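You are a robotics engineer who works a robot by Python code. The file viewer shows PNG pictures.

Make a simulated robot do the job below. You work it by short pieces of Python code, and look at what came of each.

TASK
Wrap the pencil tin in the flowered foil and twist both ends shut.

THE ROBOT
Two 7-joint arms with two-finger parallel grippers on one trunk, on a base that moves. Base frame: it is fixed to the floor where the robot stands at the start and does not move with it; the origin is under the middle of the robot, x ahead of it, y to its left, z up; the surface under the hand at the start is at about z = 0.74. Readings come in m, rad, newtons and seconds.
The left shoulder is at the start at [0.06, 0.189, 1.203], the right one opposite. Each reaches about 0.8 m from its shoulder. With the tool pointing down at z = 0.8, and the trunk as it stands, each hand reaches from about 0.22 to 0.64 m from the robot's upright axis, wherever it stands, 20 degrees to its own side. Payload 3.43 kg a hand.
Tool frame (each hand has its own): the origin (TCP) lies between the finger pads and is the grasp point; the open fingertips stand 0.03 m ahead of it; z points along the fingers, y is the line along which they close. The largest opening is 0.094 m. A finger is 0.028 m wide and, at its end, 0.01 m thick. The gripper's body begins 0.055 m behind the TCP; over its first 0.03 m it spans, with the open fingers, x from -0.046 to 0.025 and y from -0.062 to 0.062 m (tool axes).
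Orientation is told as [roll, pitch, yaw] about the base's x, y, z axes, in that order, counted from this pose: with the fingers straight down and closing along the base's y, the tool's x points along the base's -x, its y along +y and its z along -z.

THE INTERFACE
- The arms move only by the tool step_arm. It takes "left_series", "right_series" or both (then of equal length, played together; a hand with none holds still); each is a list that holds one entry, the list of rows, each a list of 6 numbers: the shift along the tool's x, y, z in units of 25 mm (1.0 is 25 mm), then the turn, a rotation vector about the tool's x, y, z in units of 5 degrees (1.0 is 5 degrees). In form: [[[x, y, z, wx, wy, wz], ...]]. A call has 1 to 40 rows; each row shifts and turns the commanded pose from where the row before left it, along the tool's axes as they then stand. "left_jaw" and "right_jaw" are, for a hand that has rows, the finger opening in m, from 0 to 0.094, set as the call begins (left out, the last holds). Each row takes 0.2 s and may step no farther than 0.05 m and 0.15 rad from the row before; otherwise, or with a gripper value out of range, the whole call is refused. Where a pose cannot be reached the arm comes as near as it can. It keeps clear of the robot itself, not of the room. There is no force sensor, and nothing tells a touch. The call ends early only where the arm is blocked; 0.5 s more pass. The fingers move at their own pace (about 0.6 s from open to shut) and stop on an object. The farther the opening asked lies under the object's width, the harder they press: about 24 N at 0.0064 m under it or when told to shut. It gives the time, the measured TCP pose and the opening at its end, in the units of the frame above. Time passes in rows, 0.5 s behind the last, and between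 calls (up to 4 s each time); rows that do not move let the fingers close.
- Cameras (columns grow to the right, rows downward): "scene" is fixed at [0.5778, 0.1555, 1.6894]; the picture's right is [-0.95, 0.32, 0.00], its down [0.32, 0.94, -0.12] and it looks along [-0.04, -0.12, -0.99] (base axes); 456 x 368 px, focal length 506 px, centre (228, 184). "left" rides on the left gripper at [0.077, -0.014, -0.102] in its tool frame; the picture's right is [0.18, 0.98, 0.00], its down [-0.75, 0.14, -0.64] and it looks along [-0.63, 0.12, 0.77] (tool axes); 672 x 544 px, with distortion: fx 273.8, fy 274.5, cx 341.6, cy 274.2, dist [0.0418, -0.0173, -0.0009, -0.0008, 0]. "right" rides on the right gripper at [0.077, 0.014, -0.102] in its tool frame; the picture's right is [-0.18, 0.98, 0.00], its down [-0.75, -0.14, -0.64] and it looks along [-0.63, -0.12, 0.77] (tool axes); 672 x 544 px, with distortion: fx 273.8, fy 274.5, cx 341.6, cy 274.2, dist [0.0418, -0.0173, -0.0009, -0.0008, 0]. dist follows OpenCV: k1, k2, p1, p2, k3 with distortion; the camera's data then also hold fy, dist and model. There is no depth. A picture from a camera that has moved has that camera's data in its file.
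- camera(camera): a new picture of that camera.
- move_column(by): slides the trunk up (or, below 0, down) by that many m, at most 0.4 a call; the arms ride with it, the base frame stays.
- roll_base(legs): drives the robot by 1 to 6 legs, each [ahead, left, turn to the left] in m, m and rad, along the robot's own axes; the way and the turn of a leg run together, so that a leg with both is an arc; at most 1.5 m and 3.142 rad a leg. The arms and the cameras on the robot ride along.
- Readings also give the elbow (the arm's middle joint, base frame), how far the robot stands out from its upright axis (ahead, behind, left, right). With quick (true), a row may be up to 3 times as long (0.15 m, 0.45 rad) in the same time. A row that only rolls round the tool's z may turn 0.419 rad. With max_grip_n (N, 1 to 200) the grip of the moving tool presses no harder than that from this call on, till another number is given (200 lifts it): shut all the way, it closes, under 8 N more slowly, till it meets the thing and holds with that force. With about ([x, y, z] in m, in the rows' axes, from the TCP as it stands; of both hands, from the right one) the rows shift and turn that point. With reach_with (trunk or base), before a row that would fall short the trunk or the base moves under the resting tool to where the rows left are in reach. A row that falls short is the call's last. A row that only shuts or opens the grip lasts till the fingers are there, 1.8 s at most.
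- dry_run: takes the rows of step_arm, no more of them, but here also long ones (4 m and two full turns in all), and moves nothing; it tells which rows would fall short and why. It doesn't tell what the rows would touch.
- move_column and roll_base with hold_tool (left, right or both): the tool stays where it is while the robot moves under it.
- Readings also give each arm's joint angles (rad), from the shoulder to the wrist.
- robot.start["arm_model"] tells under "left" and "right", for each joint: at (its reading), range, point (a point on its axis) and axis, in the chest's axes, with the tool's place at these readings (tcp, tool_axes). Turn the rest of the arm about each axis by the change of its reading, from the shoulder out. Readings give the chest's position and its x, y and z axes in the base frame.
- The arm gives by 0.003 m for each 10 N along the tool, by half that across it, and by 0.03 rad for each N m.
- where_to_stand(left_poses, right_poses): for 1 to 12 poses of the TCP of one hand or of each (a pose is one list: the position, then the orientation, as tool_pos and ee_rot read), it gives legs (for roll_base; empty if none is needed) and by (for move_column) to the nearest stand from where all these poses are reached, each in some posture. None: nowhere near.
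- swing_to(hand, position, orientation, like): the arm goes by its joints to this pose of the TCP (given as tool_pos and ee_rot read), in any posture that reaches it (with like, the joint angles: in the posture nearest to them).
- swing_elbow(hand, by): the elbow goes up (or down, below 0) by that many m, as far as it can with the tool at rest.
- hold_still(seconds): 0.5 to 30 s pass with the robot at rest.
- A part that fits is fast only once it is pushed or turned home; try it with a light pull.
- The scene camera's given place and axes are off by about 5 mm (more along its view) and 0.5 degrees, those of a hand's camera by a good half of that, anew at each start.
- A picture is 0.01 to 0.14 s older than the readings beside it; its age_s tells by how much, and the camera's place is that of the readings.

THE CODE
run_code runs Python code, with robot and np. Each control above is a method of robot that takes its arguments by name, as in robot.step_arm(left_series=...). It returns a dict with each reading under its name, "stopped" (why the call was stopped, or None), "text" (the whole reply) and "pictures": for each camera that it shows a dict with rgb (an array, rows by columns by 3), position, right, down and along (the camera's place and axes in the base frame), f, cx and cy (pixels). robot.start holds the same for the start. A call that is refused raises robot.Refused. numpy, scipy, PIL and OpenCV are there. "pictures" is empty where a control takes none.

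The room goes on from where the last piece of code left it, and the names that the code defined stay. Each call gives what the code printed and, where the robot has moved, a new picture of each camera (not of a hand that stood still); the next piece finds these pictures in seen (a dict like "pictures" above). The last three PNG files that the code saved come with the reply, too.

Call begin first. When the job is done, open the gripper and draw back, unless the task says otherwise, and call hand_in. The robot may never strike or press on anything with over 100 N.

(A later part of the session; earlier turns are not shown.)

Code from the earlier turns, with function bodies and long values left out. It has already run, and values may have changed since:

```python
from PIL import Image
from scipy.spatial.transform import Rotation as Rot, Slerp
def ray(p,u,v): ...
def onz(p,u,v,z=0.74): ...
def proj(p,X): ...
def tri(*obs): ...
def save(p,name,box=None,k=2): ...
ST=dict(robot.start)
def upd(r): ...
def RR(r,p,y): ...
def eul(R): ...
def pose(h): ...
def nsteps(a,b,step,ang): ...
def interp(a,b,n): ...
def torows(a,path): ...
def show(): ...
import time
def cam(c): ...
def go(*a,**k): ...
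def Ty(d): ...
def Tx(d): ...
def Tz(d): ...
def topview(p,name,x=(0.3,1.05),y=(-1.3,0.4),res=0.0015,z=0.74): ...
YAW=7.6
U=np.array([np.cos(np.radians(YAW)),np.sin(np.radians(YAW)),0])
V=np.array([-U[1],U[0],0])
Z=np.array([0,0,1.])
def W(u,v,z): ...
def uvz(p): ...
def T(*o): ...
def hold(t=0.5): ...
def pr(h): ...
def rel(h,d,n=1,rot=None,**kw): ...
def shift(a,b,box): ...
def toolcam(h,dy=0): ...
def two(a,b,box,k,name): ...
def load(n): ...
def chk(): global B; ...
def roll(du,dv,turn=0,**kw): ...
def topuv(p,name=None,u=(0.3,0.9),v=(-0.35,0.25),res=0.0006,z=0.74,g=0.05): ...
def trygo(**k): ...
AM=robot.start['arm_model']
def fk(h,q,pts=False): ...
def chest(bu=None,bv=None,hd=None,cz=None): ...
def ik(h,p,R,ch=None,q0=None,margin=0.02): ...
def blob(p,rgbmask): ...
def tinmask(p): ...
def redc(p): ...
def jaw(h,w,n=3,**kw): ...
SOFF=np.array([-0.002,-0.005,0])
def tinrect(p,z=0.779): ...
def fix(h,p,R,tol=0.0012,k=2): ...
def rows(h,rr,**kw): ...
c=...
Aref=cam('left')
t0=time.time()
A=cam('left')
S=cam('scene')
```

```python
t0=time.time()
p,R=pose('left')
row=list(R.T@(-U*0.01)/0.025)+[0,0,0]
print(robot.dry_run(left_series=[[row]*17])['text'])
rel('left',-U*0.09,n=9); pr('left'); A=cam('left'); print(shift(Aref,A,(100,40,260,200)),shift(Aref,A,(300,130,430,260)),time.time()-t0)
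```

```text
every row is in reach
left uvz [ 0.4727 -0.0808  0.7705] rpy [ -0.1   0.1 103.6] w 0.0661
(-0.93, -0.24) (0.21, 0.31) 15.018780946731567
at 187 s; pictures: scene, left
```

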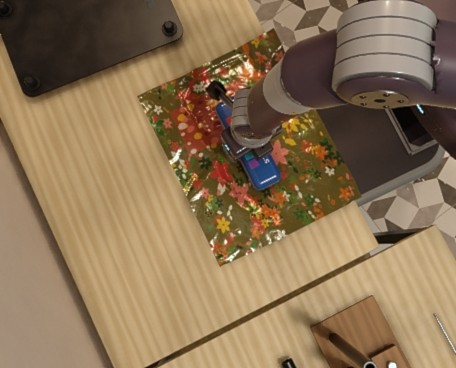

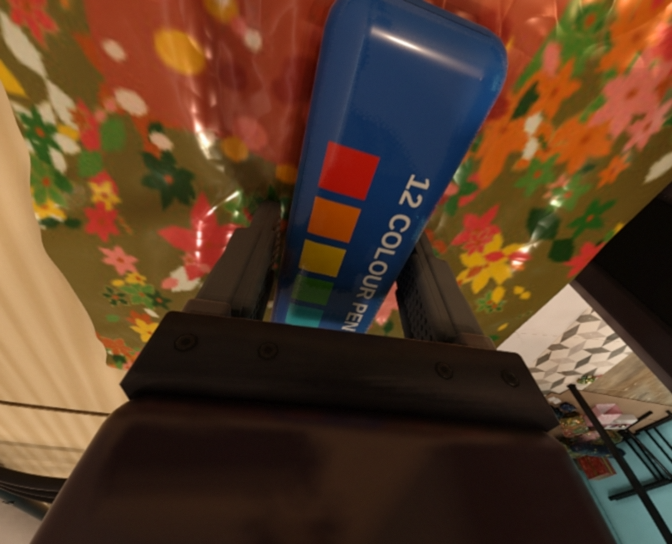

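```python
rel('left',-U*0.07,n=7); pr('left'); A=cam('left'); print(shift(Aref,A,(100,40,260,200)),shift(Aref,A,(300,130,430,260)))
save(A,'l.png',(330,0,672,340),3)
rel('left',Z*0.008,n=2); jaw('left',0.078,n=2)
rel('left',Z*0.10,n=6); pr('left')
```

```text
left uvz [ 0.4013 -0.0798  0.7707] rpy [ -0.1   0.1 103.5] w 0.0661
(-1.73, -1.39) (-0.21, 0.06)
left uvz [ 0.4024 -0.0779  0.8739] rpy [ -0.3   0.2 103.5] w 0.0785
at 192 s; pictures: scene, left, l.png
```

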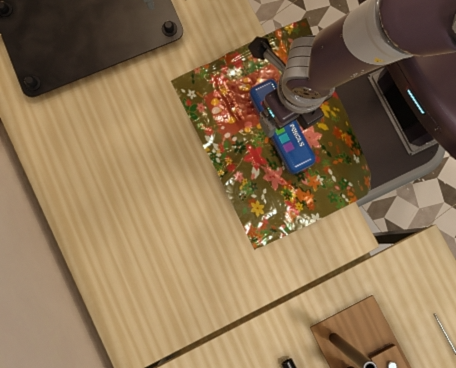

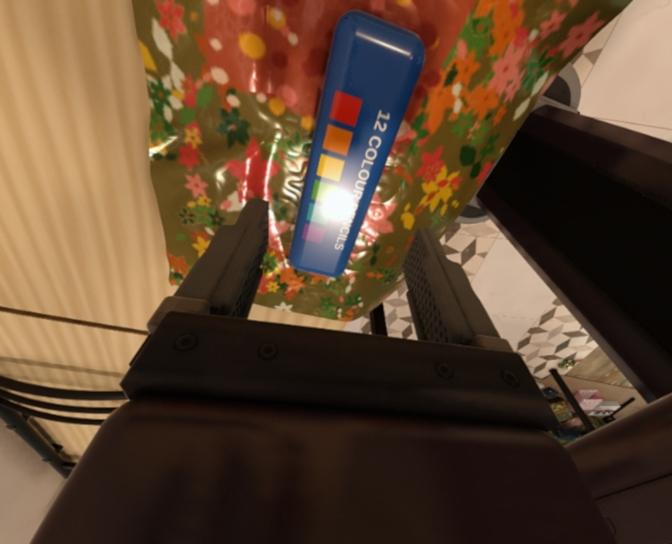

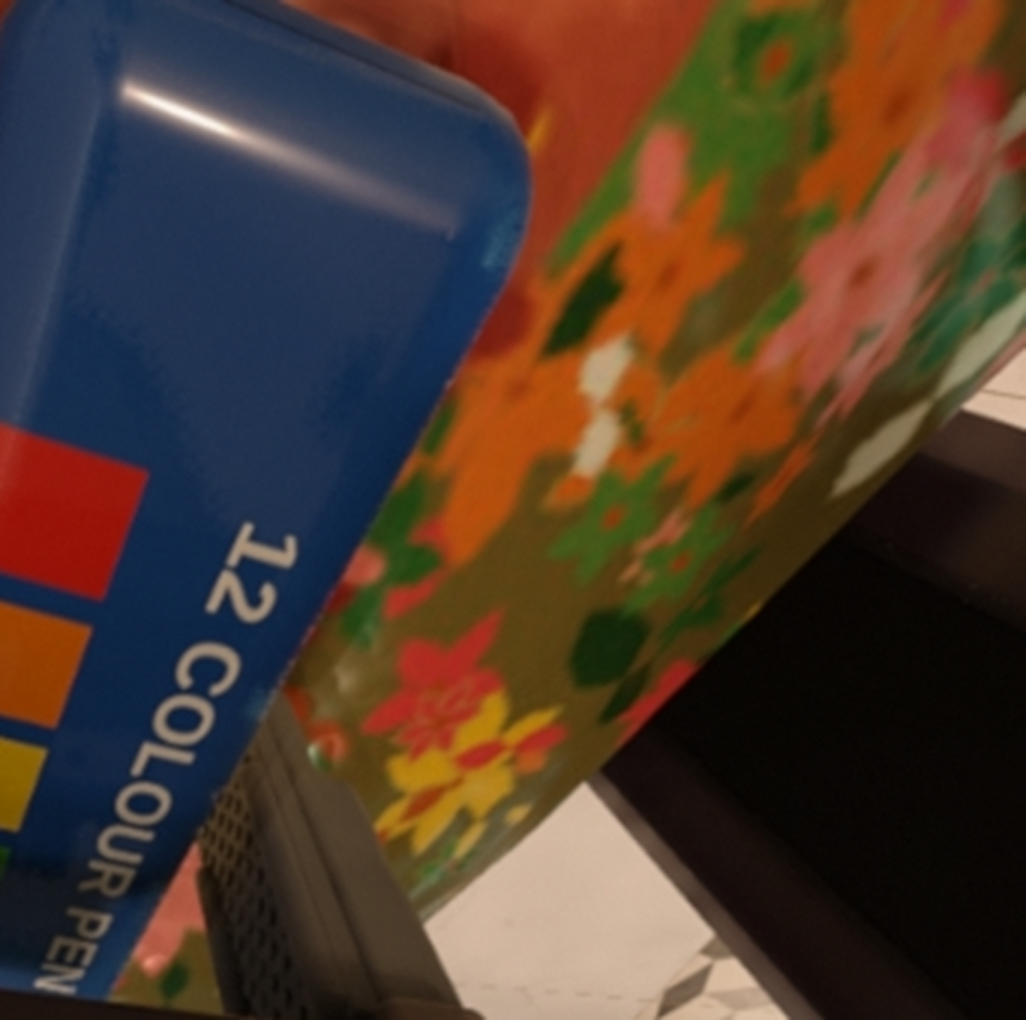

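```python
upd(robot.move_column(by=0.10))
roll(-0.19,-0.015)
ok=trygo(left=[(W(0.28,0.05,0.96),RR(0,0,YAW+20)),(W(0.29,0.13,0.90),RR(0,0,YAW-60)@Ty(-20))],right=[(W(0.30,-0.33,0.97),RR(0,0,YAW+80)),(W(0.30,-0.31,0.86),RR(0,0,YAW+70)@Ty(-30))],step=0.025,ang=0.12)
show()
def sc():
    S=cam('scene'); S['position']=S['position']+W(*SOFF); return S
S=sc(); topuv(S,'t.png',u=(0.2,0.65),v=(-0.35,0.2),res=0.0006);
```

```text
base uv [-0.0971 -0.0761] head 6.8 None
every row is in reach
left [0.2713 0.1694 0.8988] [ -0.1 -20.  -52.4] w 0.0785 q [0.293, 0.012, 1.424, 1.311, 0.86, 0.456, -2.121] el [0.1025, 0.1735, 1.33]
right [ 0.3361 -0.2665  0.86  ] [  0.  -29.9  77.8] w 0.0506 q [0.412, 0.667, 0.726, 1.62, 1.279, 0.546, -2.894] el [0.2482, -0.3478, 1.304]
t 201.6 base [-0.0861, -0.0883, 0.118] chest [-0.0832, -0.0912, 1.1842] stopped None
at 202 s; pictures: scene, right, left, t.png
```

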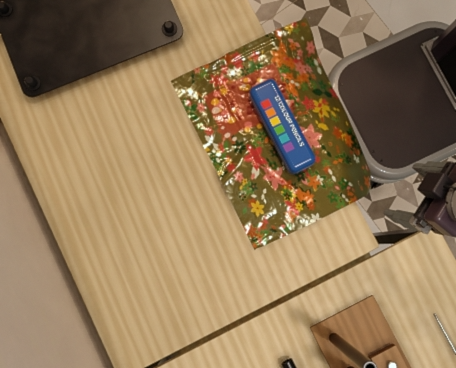

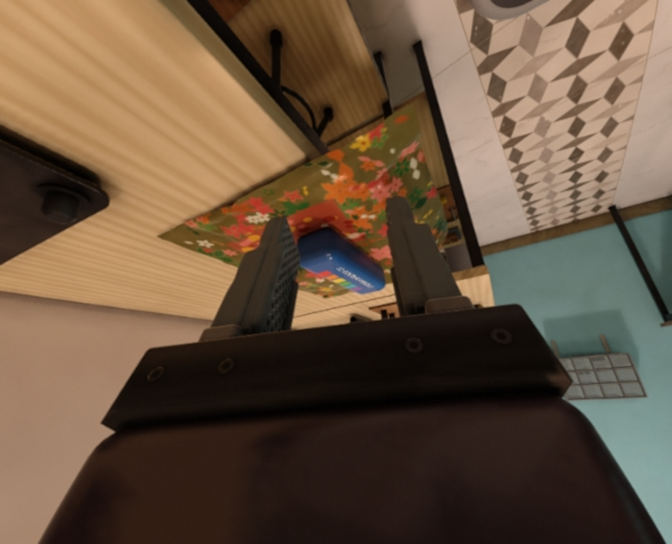

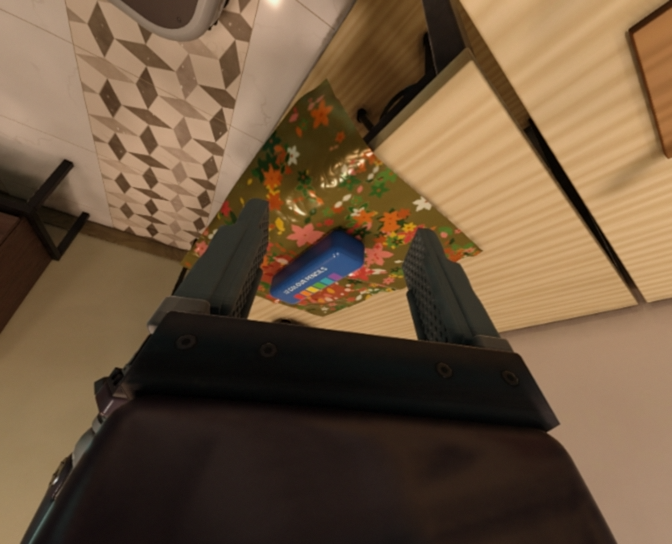

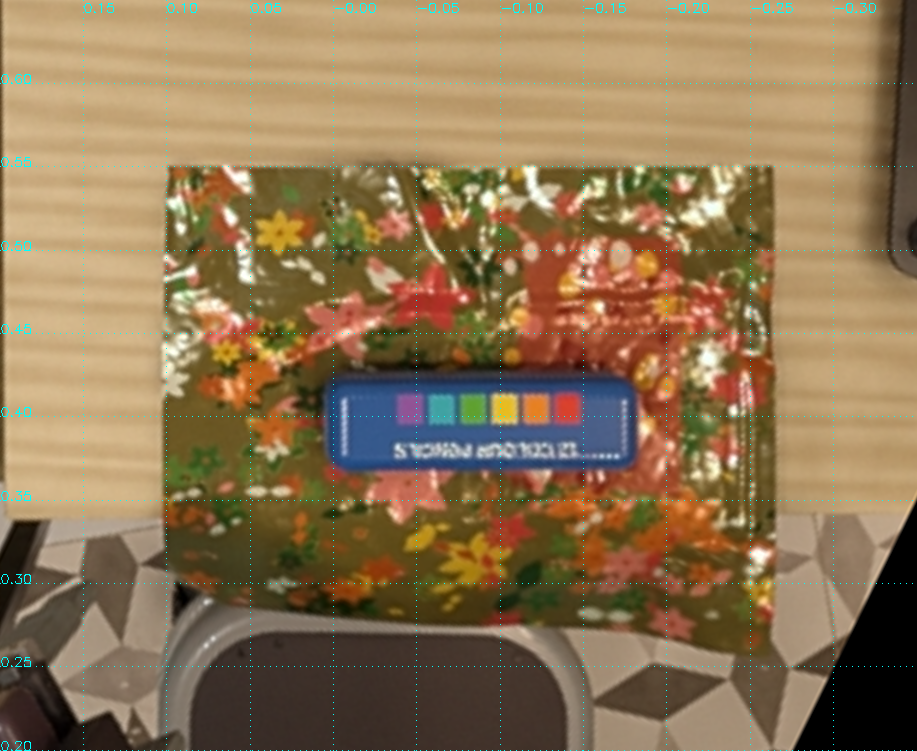

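```python
A=seen['left'];B=seen['right']
save(A,'l.png',(160,50,500,330),3.5);save(B,'r.png',(140,70,480,330),3.5);save(S,'s.png',(160,0,400,260),4.5)
```

```text
at 202 s; pictures: l.png, r.png, s.png
```

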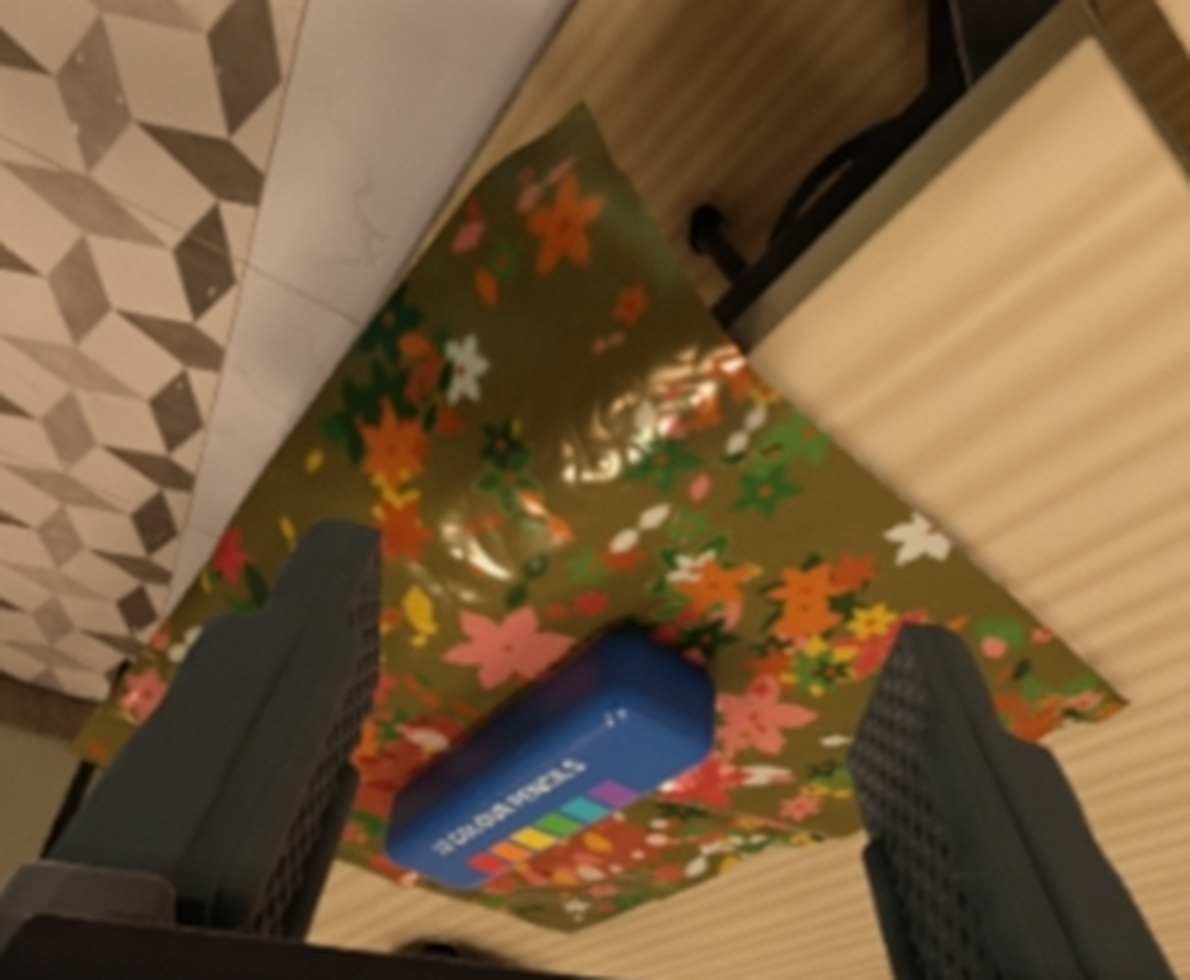

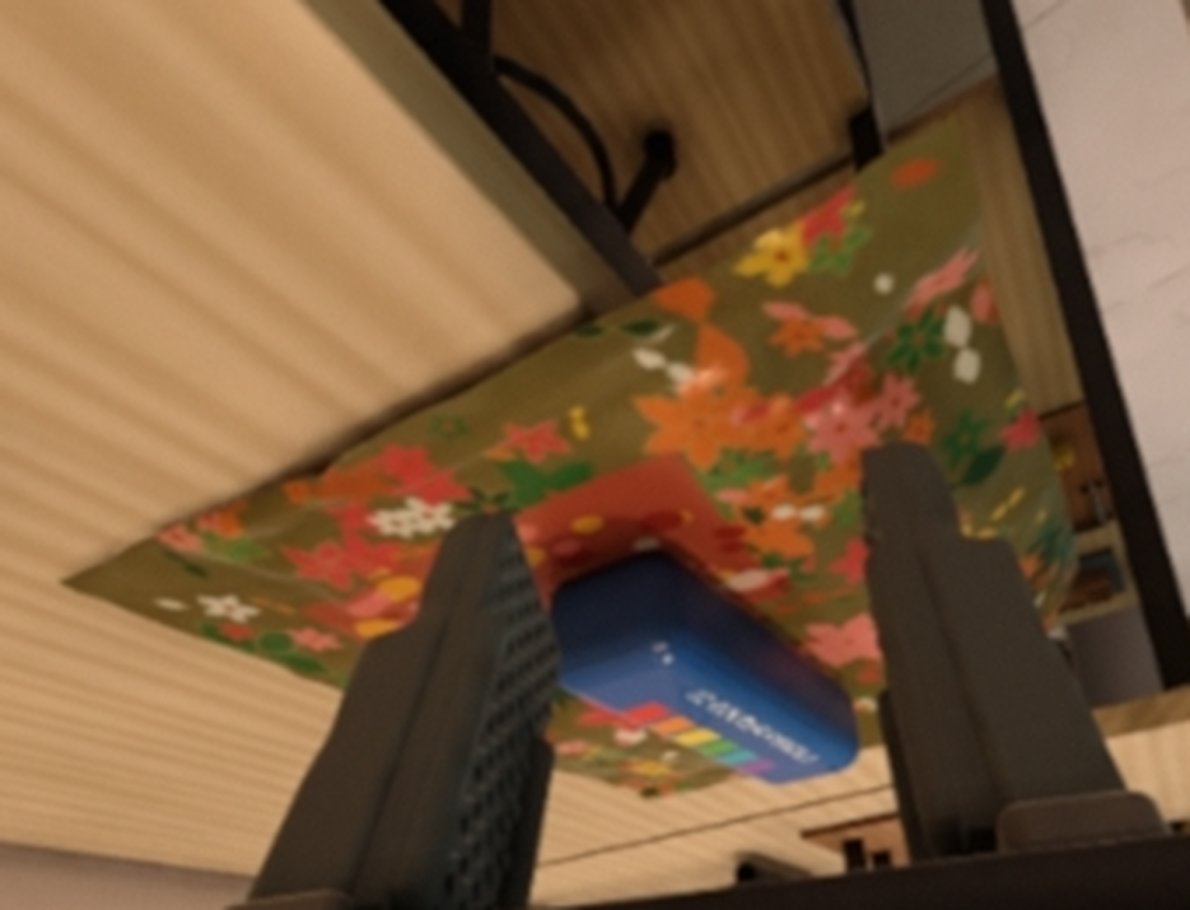

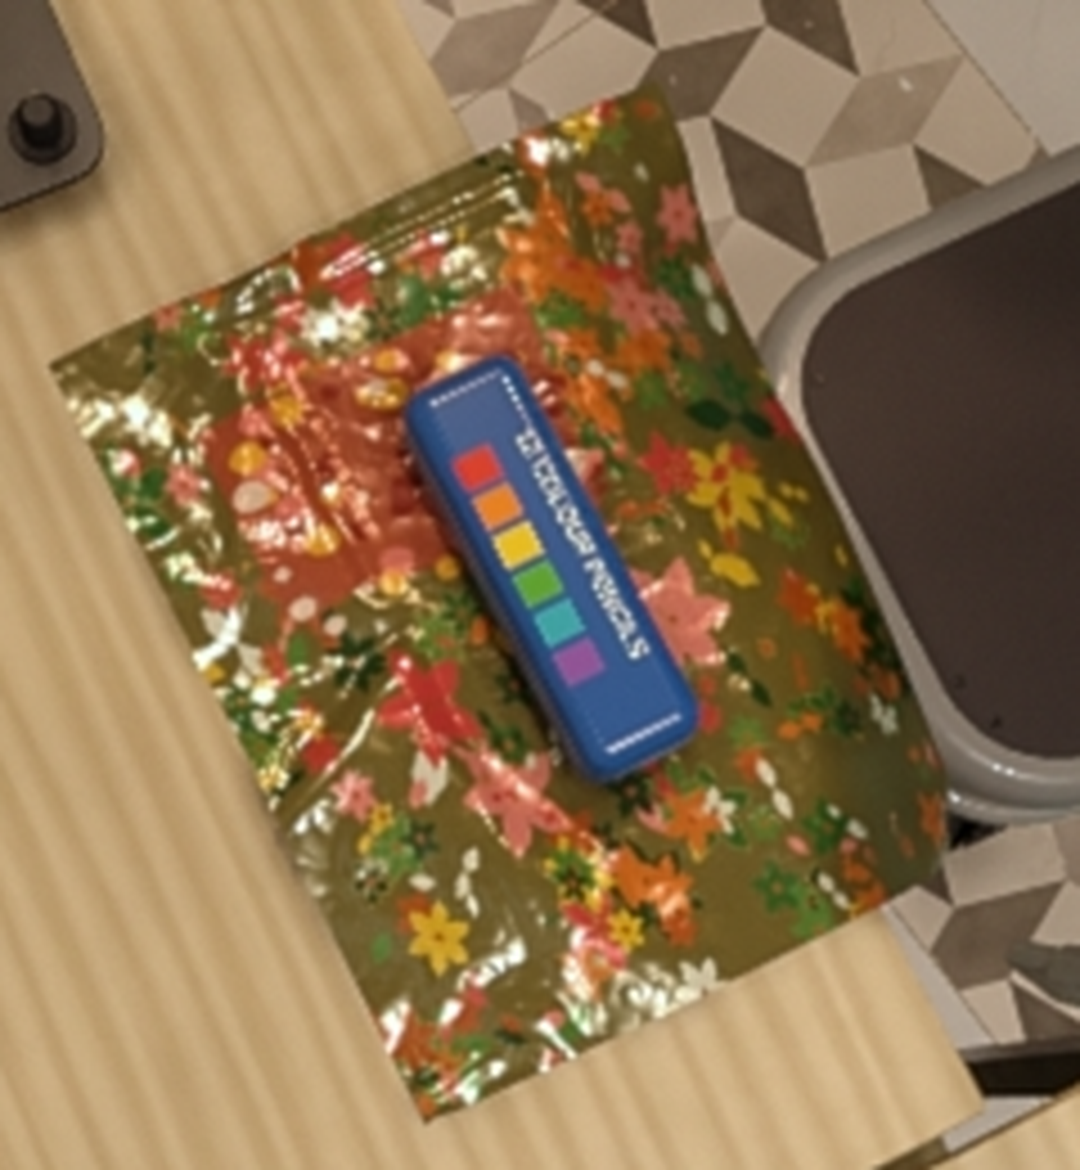

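```python
a=lambda x,y:(A,160+x/3.5,50+y/3.5); b=lambda x,y:(B,140+x/3.5,70+y/3.5); c_=lambda x,y:(S,160+x/4.5,y/4.5)
print('white fl',T(a(465,368),c_(884,712)))
print('orange fl',T(a(563,228),c_(932,815)))
print('red edge',T(a(230,555),b(1022,430),c_(778,418)))
print('pink',T(a(143,692),b(945,278),c_(678,215)))
print('yellow',T(b(780,255),c_(582,125)))
print('pink big',T(a(508,648),c_(675,620)))
print('red sq',T(a(483,865),b(633,717),c_(477,468)),'purple',T(a(618,794),c_(580,660)))
print(tinrect(S,0.774))
```

```text
white fl (array([0.2924, 0.0312, 0.7195]), [0.0006, 0.0006])
orange fl (array([0.2923, 0.0799, 0.7113]), [0.0004, 0.0004])
red edge (array([ 0.27  , -0.108 ,  0.7115]), [0.0011, 0.0009, 0.0012])
pink (array([ 0.2711, -0.2072,  0.7255]), [0.0012, 0.0014, 0.0015])
yellow (array([ 0.2969, -0.2559,  0.7436]), [0.0016, 0.0016])
pink big (array([ 0.3604, -0.0421,  0.7445]), [0.0001, 0.0001])
red sq (array([ 0.4156, -0.1326,  0.7851]), [0.002, 0.0043, 0.0039]) purple (array([ 0.4136, -0.0385,  0.7871]), [0.0012, 0.0012])
((0.40315335988998413, -0.08141281455755234), (0.05430750921368599, 0.17948490381240845), 0.2627655863761902)
at 202 s; pictures: none, as the robot has not moved
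```

```python
def Rh(h,phi):
    return Rot.from_rotvec(V*np.radians(-phi)).as_matrix()@RR(0,0,YAW+(-90 if h=='left' else 90))
def tip(h,u,v,z,phi):
    R=Rh(h,phi); return (W(u,v,z)-0.03*R[:,2],R)
VC=-0.083; VH=dict(left=VC+0.095,right=VC-0.095)
keys=[(0.27,0.718,70),(0.305,0.718,70),(0.284,0.742,70),(0.312,0.81,40),(0.378,0.838,0),(0.415,0.822,-15)]
for bu in (-0.12,-0.07,-0.02,0.03):
  for cz in (1.15,1.25,1.35):
    q=[-0.5,1.2,1.2,1.2,0.5,-1.5,-1.5]; out=[]
    for k in keys:
        q,e=ik('left',*tip('left',k[0],VH['left'],k[1],k[2]),chest(bu,VC,YAW,cz),q0=q); out.append(round(e,3))
        if k is keys[0]: qs=q
    print(bu,cz,out,qs.round(1),q.round(1))
```

```text
-0.12 1.15 [0.0, 0.0, 0.0, 0.0, 0.0, 0.016] [-0.7  1.2  1.2  1.1  0.7 -1.6 -1.3] [-0.2  1.3 -0.2  1.3  0.1  0.9 -1.4]
-0.12 1.25 [0.0, 0.0, 0.0, 0.0, 0.0, 0.013] [-0.7  1.7  0.9  0.8  0.7 -1.5 -1.4] [-0.2  1.6 -0.2  1.   0.1  0.9 -1.4]
-0.12 1.35 [0.0, 0.0, 0.0, 0.0, 0.0, 0.025] [-0.7  2.4  0.3  0.5  0.7 -1.3 -1.5] [-0.2  2.  -0.2  0.6  0.1  0.9 -1.4]
-0.07 1.15 [0.0, 0.0, 0.0, 0.0, 0.0, 0.0] [-1.   1.3  1.3  1.1  0.9 -1.5 -1.1] [-0.2  1.   0.3  1.1  0.1  0.9 -1.4]
-0.07 1.25 [0.0, 0.0, 0.0, 0.0, 0.0, 0.0] [-1.   1.8  1.   0.8  0.9 -1.5 -1.2] [-0.2  1.3  0.3  0.9  0.1  0.9 -1.4]
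-0.07 1.35 [0.0, 0.0, 0.0, 0.0, 0.0, 0.0] [-1.   2.4  0.4  0.5  1.  -1.3 -1.4] [-0.2  1.8 -0.   0.6  0.1  0.9 -1.4]
-0.02 1.15 [0.0, 0.0, 0.0, 0.0, 0.0, 0.0] [-1.5  1.3  1.3  1.1  1.3 -1.3 -1. ] [-0.2  0.9  0.4  1.3  0.1  0.8 -1.4]
-0.02 1.25 [0.0, 0.0, 0.0, 0.0, 0.0, 0.0] [-1.5  1.8  1.   0.8  1.3 -1.3 -1.1] [-0.2  1.2  0.4  1.2  0.1  0.7 -1.4]
-0.02 1.35 [0.0, 0.0, 0.0, 0.0, 0.0, 0.0] [-1.5  2.4  0.5  0.5  1.4 -1.3 -1.3] [-0.2  1.6  0.2  1.   0.1  0.7 -1.4]
0.03 1.15 [0.0, 0.0, 0.0, 0.0, 0.0, 0.0] [-2.   1.3  1.2  1.2  1.7 -1.1 -1. ] [-0.2  0.7  0.5  1.5  0.1  0.6 -1.4]
0.03 1.25 [0.0, 0.0, 0.0, 0.0, 0.0, 0.0] [-2.   1.8  1.   0.8  1.8 -1.1 -1.1] [-0.2  1.   0.5  1.3  0.1  0.5 -1.4]
0.03 1.35 [0.0, 0.0, 0.0, 0.0, 0.0, 0.0] [-2.   2.4  0.4  0.5  1.9 -1.1 -1.4] [-0.2  1.4  0.4  1.1  0.1  0.5 -1.5]
at 202 s; pictures: none, as the robot has not moved
```

```python
b=uvz(ST['robot x, y, heading'][:2]+[0]); roll(-0.14-b[0],VC-b[1],np.radians(YAW)-ST['robot x, y, heading'][2]); upd(robot.move_column(by=0.04))
VH=dict(left=VC+0.10,right=VC-0.10)
def both(seq,dv=0):
    return {h:[tip(h,u,VH[h]+(dv if h=='left' else -dv),z,phi) for u,z,phi in seq] for h in ('left','right')}
w1=both([(0.25,0.85,20)],0.03); w2=both([(0.225,0.73,65)])
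wp={h:w1[h]+w2[h] for h in w1}
trygo(**wp,step=0.025,ang=0.12,lj=0.08,rj=0.08); show()
```

```text
base uv [-0.1429 -0.0868] head 7.8 None
left hand would fall short: row 5, 6, 7, 8, 9, 10, 11, 12, 13 (row 5: joint 3, 7 at its end (1 is at the shoulder); short by 0.008 m and 0.052 rad; the last pose is in reach with the trunk moved by -0.35 m; with reach_with the robot looks for a place from which the rows are in reach)
right hand would fall short: row 5, 6, 7, 8, 9, 10, 11, 12, 13 (row 5: joint 3, 7 at its end (1 is at the shoulder); short by 0.008 m and 0.052 rad; the last pose is in reach with the trunk moved by -0.35 m; with reach_with the robot looks for a place from which the rows are in reach)
left [0.226  0.1593 0.941 ] [ -0.1 -20.1 -51.6] w 0.0785 q [0.293, 0.005, 1.421, 1.319, 0.857, 0.456, -2.117] el [0.0582, 0.1596, 1.3701]
right [ 0.2969 -0.2732  0.9003] [  0.  -29.9  78.5] w 0.0506 q [0.412, 0.663, 0.723, 1.621, 1.274, 0.546, -2.887] el [0.2079, -0.3553, 1.344]
t 204.3 base [-0.1301, -0.1049, 0.137] chest [-0.1256, -0.1031, 1.2221] stopped None
at 204 s; pictures: scene, right, left
```

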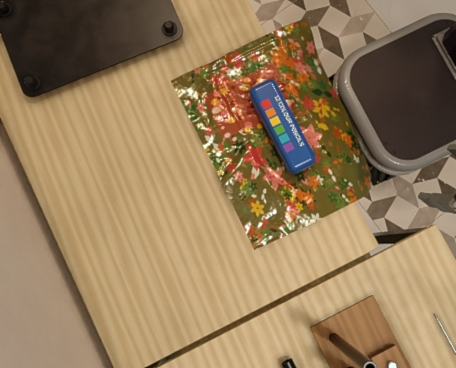

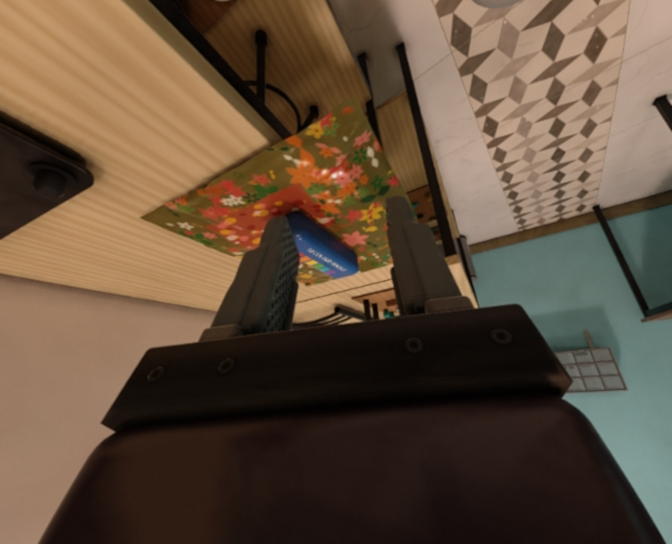

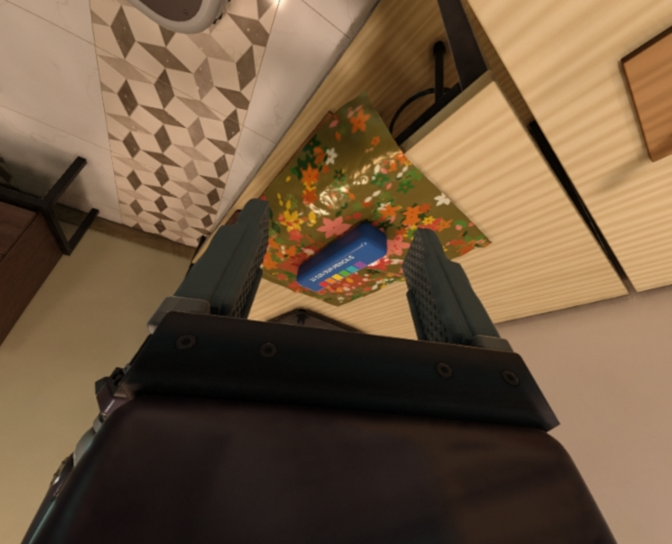

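```python
DEL=7
def Rh(h,phi,d=None):
    return Rot.from_rotvec(V*np.radians(-phi)).as_matrix()@RR(0,0,YAW+(-90 if h=='left' else 90))@Ty(-(DEL if d is None else d))
def arc(u0,z0,zt,l1,a_end,phi0=65,phi_end=-5,da=10):
    seq=[]
    for a in np.arange(da,a_end+0.1,da):
        if a<=90: u,z=u0-l1*np.cos(np.radians(a)),z0+l1*np.sin(np.radians(a))
        else:
            l2=l1-(zt-z0); u,z=u0-l2*np.cos(np.radians(a)),zt+l2*np.sin(np.radians(a))
        seq.append((u,z,max(min(phi0,85-a),phi_end)))
    return seq
sq=arc(0.3785,0.742,0.785,0.096,130)
for h in ('left','right'):
    q=[-0.3,1.4,1.0,1.0,0.3,-1.3,-1.4] if h=='left' else [0.3,1.4,1.0,1.0,-0.3,-1.3,1.4]
    for k in [(0.225,0.73,65),(0.305,0.718,65),(0.284,0.742,65)]+sq:
        q,e=ik(h,*tip(h,k[0],VH[h],k[1],k[2]),q0=q); print(h,np.round(k,3),q.round(2),round(e,4))
    print()
```

```text
left [ 0.225  0.73  65.   ] [-0.56  1.47  1.15  1.01  0.38 -1.59 -1.32] 0.0
left [ 0.305  0.718 65.   ] [-0.32  1.5   1.01  0.92  0.17 -1.42 -1.46] 0.0
left [ 0.284  0.742 65.   ] [-0.36  1.39  1.09  1.03  0.21 -1.49 -1.43] 0.0
left [ 0.284  0.759 65.   ] [-0.36  1.31  1.12  1.09  0.2  -1.51 -1.43] 0.0
left [ 0.288  0.775 65.   ] [-0.36  1.23  1.14  1.15  0.2  -1.51 -1.43] 0.0
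left [ 0.295  0.79  55.   ] [-0.31  1.03  1.11  1.35  0.13 -1.3  -1.43] 0.0
left [ 0.305  0.804 45.   ] [-0.26  0.88  1.03  1.48  0.07 -1.04 -1.43] 0.0
left [ 0.317  0.816 35.   ] [-0.22  0.78  0.92  1.54  0.   -0.73 -1.4 ] 0.0
left [ 0.33   0.825 25.   ] [-0.19  0.76  0.79  1.53 -0.11 -0.4  -1.3 ] 0.0
left [ 0.346  0.832 15.   ] [-0.16  0.97  0.34  1.67 -0.6  -0.14 -0.83] 0.0
left [0.362 0.837 5.   ] [-0.14  1.18 -0.01  1.65 -2.68 -0.25  1.25] 0.0001
left [ 0.378  0.838 -5.   ] [-0.11  1.37 -0.21  1.48 -2.84 -0.59  1.43] 0.0077
left [ 0.388  0.837 -5.   ] [-0.11  1.39 -0.21  1.42 -2.84 -0.62  1.43] 0.0094
left [ 0.397  0.835 -5.   ] [-0.1   1.41 -0.21  1.37 -2.84 -0.65  1.43] 0.011
left [ 0.405  0.831 -5.   ] [-0.1   1.44 -0.21  1.31 -2.84 -0.68  1.43] 0.0125
left [ 0.413  0.826 -5.   ] [-0.09  1.47 -0.21  1.25 -2.84 -0.7   1.43] 0.0138

right [ 0.225  0.73  65.   ] [-0.6   1.55  0.97  1.18  0.42 -1.64 -1.28] 0.0
right [ 0.305  0.718 65.   ] [-0.35  1.57  0.83  1.08  0.2  -1.47 -1.44] 0.0
right [ 0.284  0.742 65.   ] [-0.39  1.46  0.91  1.19  0.24 -1.55 -1.41] 0.0
right [ 0.284  0.759 65.   ] [-0.39  1.39  0.93  1.26  0.24 -1.57 -1.4 ] 0.0
right [ 0.288  0.775 65.   ] [-0.38  1.33  0.95  1.32  0.23 -1.57 -1.41] 0.0
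right [ 0.295  0.79  55.   ] [-0.33  1.13  0.92  1.5   0.15 -1.37 -1.41] 0.0
right [ 0.305  0.804 45.   ] [-0.28  0.99  0.84  1.63  0.09 -1.1  -1.41] 0.0
right [ 0.317  0.816 35.   ] [-0.23  0.89  0.74  1.68  0.02 -0.79 -1.39] 0.0
right [ 0.33   0.825 25.   ] [-0.2   0.86  0.62  1.66 -0.08 -0.45 -1.31] 0.0
right [ 0.346  0.832 15.   ] [-0.17  1.    0.28  1.71 -0.52 -0.15 -0.89] 0.0
right [0.362 0.837 5.   ] [-0.14  1.2  -0.05  1.67 -2.67 -0.24  1.26] 0.0001
right [ 0.378  0.838 -5.   ] [-0.11  1.36 -0.21  1.48 -2.84 -0.59  1.44] 0.0075
right [ 0.388  0.837 -5.   ] [-0.11  1.39 -0.21  1.43 -2.84 -0.62  1.44] 0.0092
right [ 0.397  0.835 -5.   ] [-0.1   1.41 -0.21  1.37 -2.84 -0.65  1.44] 0.0108
right [ 0.405  0.831 -5.   ] [-0.1   1.44 -0.21  1.32 -2.84 -0.67  1.44] 0.0123
right [ 0.413  0.826 -5.   ] [-0.1   1.47 -0.21  1.26 -2.84 -0.7   1.44] 0.0136
at 204 s; pictures: none, as the robot has not moved
```

```python
DEL=3
def inplane(h,u,v,z,phi):
    c,Rc=chest(); sh=c+Rc@np.array(AM[h]['point'][0]); d=W(u,v,z)-sh; a=np.degrees(np.arctan2(d[1],d[0]))-YAW
    R=Rot.from_euler('z',a,degrees=True).as_matrix()@Rh(h,phi,0)
    return (W(u,v,z)-0.03*R[:,2],R)
sg=dict(left=1,right=-1)
wp={h:[inplane(h,0.27,VH[h]+0.04*sg[h],0.86,0),inplane(h,0.25,VH[h]+0.02*sg[h],0.83,35),tip(h,0.225,VH[h],0.73,65)] for h in sg}
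trygo(**wp,step=0.025,ang=0.12,lj=0.08,rj=0.08); show()
```

```text
left hand would fall short: row 18 (row 18: the arm would meet the robot's body; short by 0.023 m and 0.105 rad; the last pose is in reach with the trunk moved by -0.05 m; with reach_with the robot looks for a place from which the rows are in reach)
left [0.226  0.1593 0.941 ] [ -0.1 -20.1 -51.6] w 0.0785 q [0.293, 0.005, 1.421, 1.319, 0.857, 0.456, -2.117] el [0.0582, 0.1596, 1.3701]
right [ 0.2969 -0.2732  0.9003] [  0.  -29.9  78.5] w 0.0506 q [0.412, 0.663, 0.723, 1.621, 1.274, 0.546, -2.887] el [0.2079, -0.3553, 1.344]
t 204.3 base [-0.1301, -0.1049, 0.137] chest [-0.1256, -0.1031, 1.2221] stopped None
at 204 s; pictures: scene
```

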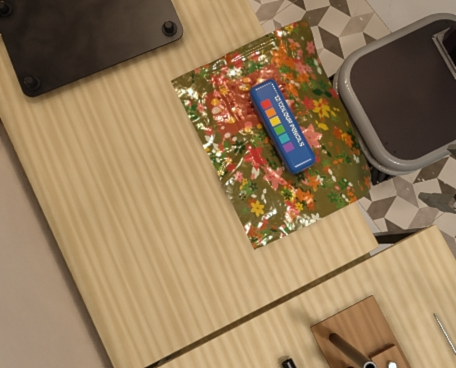

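```python
VH=dict(left=VC+0.105,right=VC-0.105)
wp={h:[inplane(h,0.27,VH[h]+0.04*sg[h],0.86,0),inplane(h,0.25,VH[h]+0.02*sg[h],0.83,35),tip(h,0.235,VH[h]+0.02*sg[h],0.73,62)] for h in sg}
trygo(**wp,step=0.025,ang=0.12,lj=0.08,rj=0.08); show()
sq=arc(0.3785,0.742,0.785,0.096,130,phi0=62)
go(**both([(0.305,0.718,62),(0.284,0.742,62)]+sq),dry=True,step=0.025,ang=0.12);
```

```text
every row is in reach
  off left [-0.0032  0.0014 -0.004 ] 0.2
  off right [-0.002  -0.0012 -0.0022] 0.4
left [0.1978 0.0722 0.7401] [ 62.   -1.4 -84.9] w 0.0803 q [-0.433, 1.168, 1.546, 0.799, 0.335, -1.431, -1.408] el [0.0808, 0.0383, 1.1022]
right [ 0.2324 -0.1813  0.7419] [-62.   -1.8 100.4] w 0.0804 q [-0.468, 1.656, 0.527, 1.674, 0.36, -1.752, -1.272] el [0.1791, -0.1303, 1.0656]
t 208.6 base [-0.1301, -0.1049, 0.137] chest [-0.1253, -0.103, 1.1982] stopped None
every row is in reach
at 209 s; pictures: scene, right, left
```

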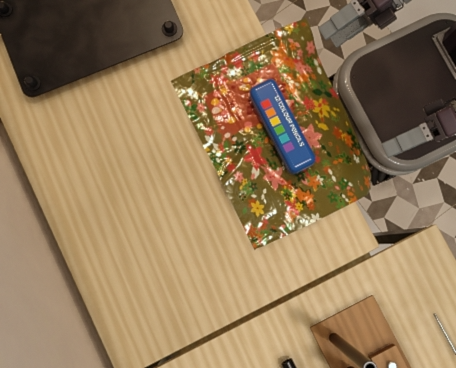

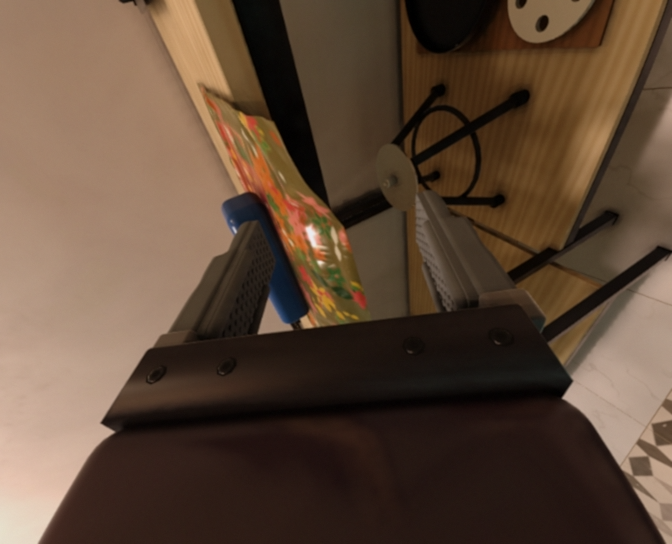

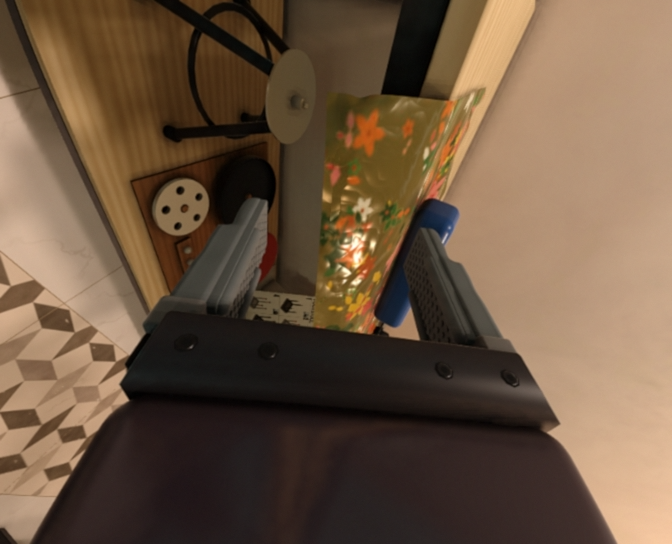

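```python
def tipof(h):
    p,R=pose(h); return uvz(p+0.03*R[:,2])
def look(name='v.png',k=2.2,S=True):
    global A,B,Sx
    A=cam('left');B=cam('right')
    ims=[Image.fromarray(A['rgb'][40:340,140:560]),Image.fromarray(B['rgb'][40:340,120:540])]
    o=Image.new('RGB',(844,300)); o.paste(ims[0],(0,0)); o.paste(ims[1],(424,0))
    o.resize((int(844*k),int(300*k)),Image.LANCZOS).save(name)
    print('tips',tipof('left'),tipof('right'),'w',ST['left_gripper_width'],ST['right_gripper_width'],'t',ST['clock'])
go(**both([(0.26,0.715,62),(0.31,0.717,62)]),step=0.012)
look()
```

```text
off right [0.0034 0.0017 0.0013] 0.4
tips [0.31   0.0227 0.7195] [ 0.3136 -0.1869  0.7184] w 0.0803 0.0804 t 210.7
at 211 s; pictures: scene, right, left, v.png
```

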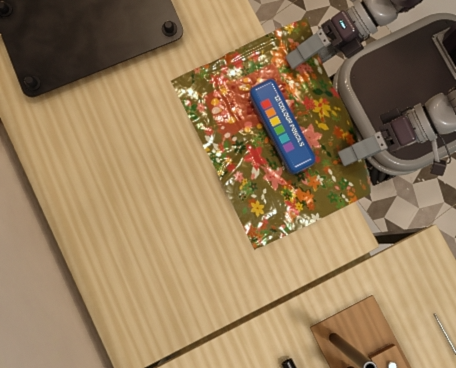

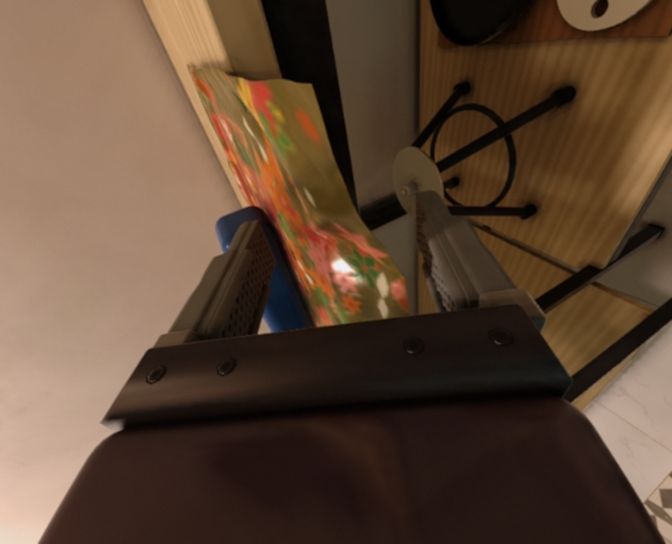

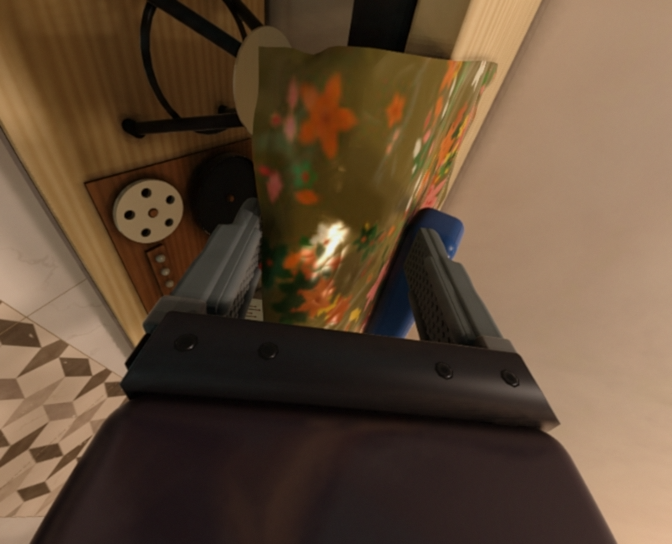

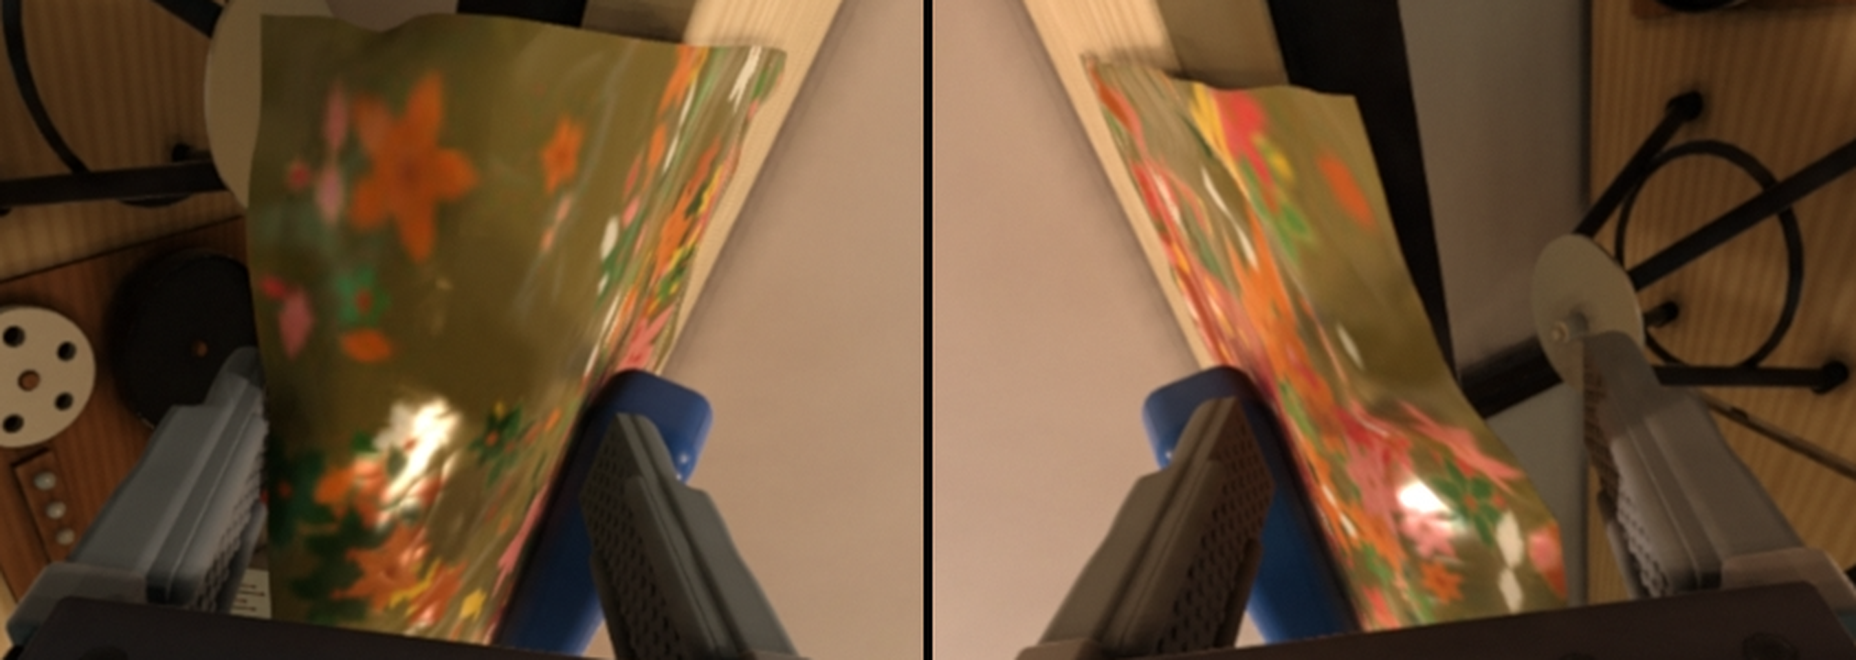

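```python
go(**both([(0.312,0.725,64),(0.300,0.745,68),(0.292,0.768,72)]),step=0.008)
look()
```

```text
tips [0.2932 0.0228 0.7698] [ 0.2919 -0.1884  0.7662] w 0.0803 0.0804 t 212.7
at 213 s; pictures: scene, right, left, v.png
```

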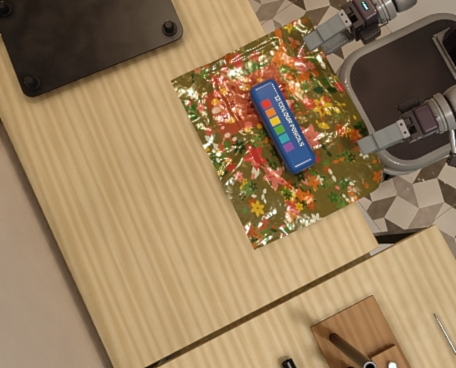

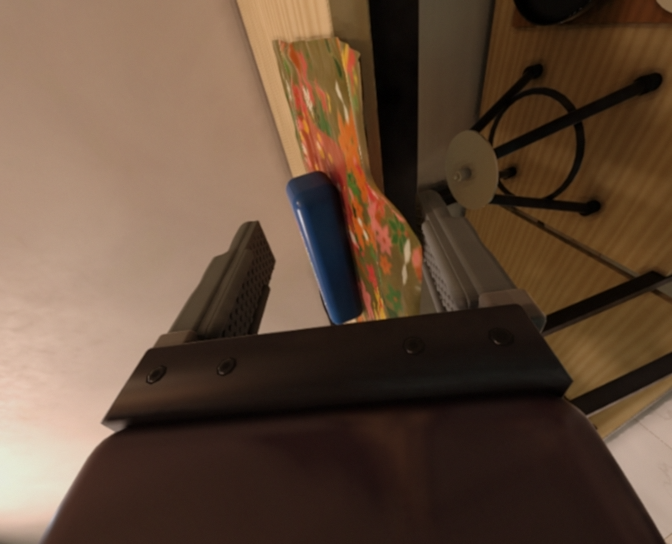

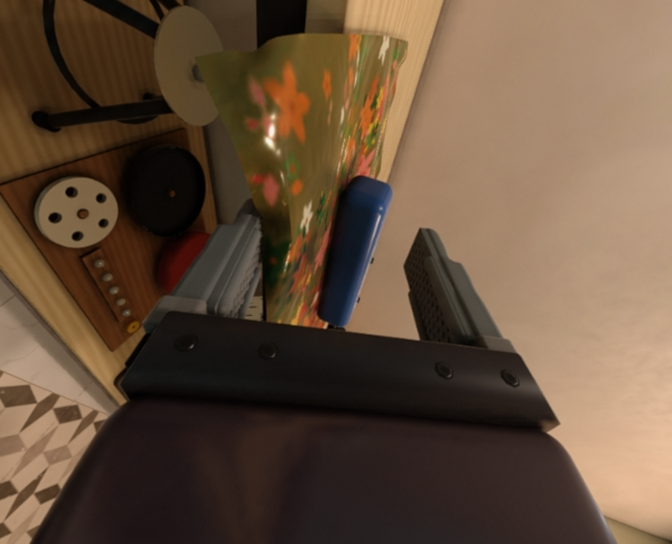

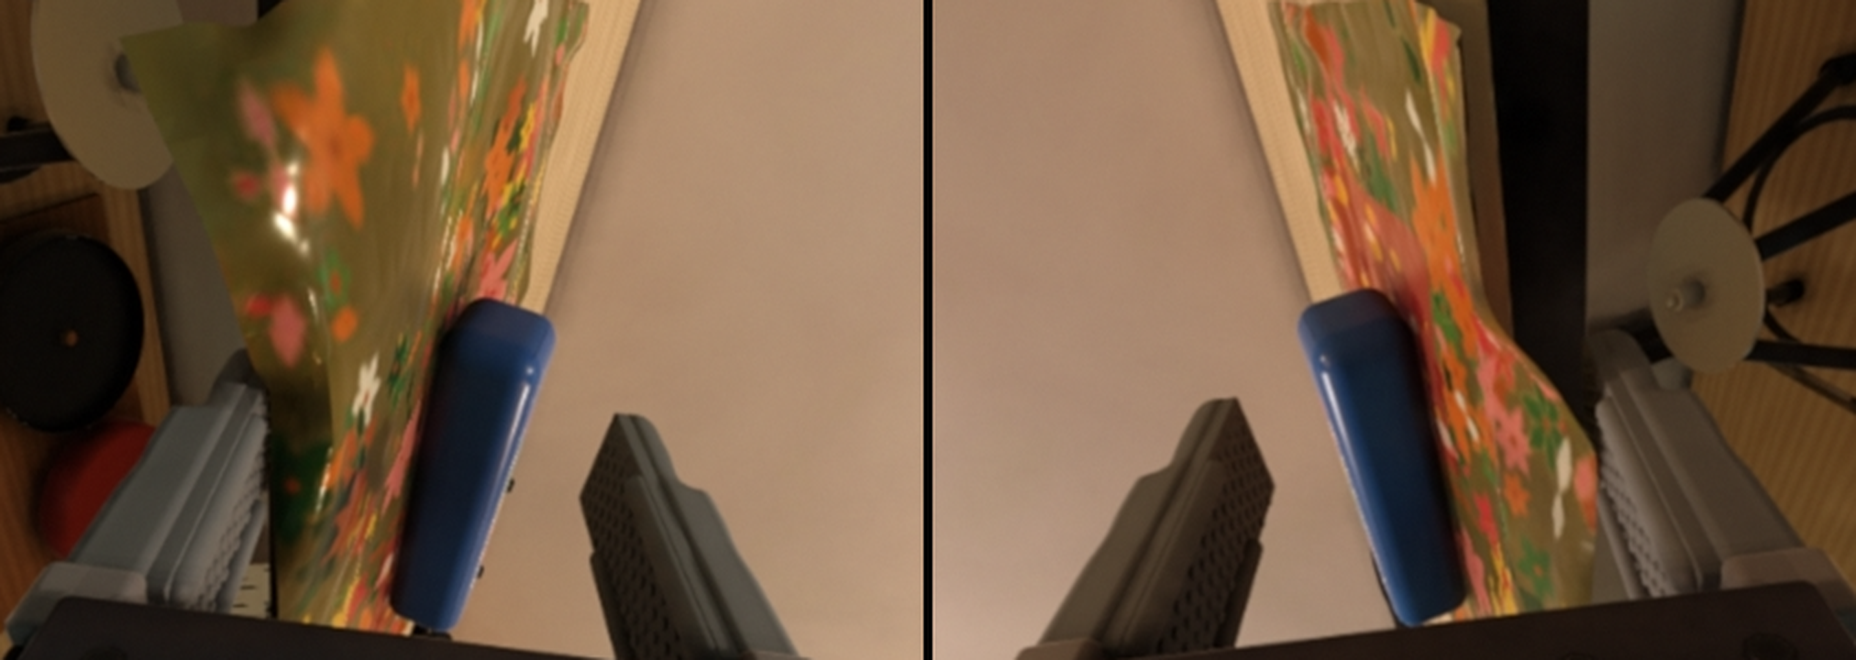

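```python
def jaws(l,r=None,n=2,**kw):
    r=l if r is None else r
    return upd(robot.step_arm(left_series=[[[0]*6]*n],right_series=[[[0]*6]*n],left_jaw=l,right_jaw=r,**kw))
go(**both([(0.288,0.771,72)]),step=0.008,lj=0.06,rj=0.06)
jaws(0.04);jaws(0.02);jaws(0.008)
look()
```

```text
tips [0.2892 0.0214 0.7705] [ 0.2878 -0.1876  0.7714] w 0.0074 0.0078 t 216.4
at 216 s; pictures: scene, right, left, v.png
```

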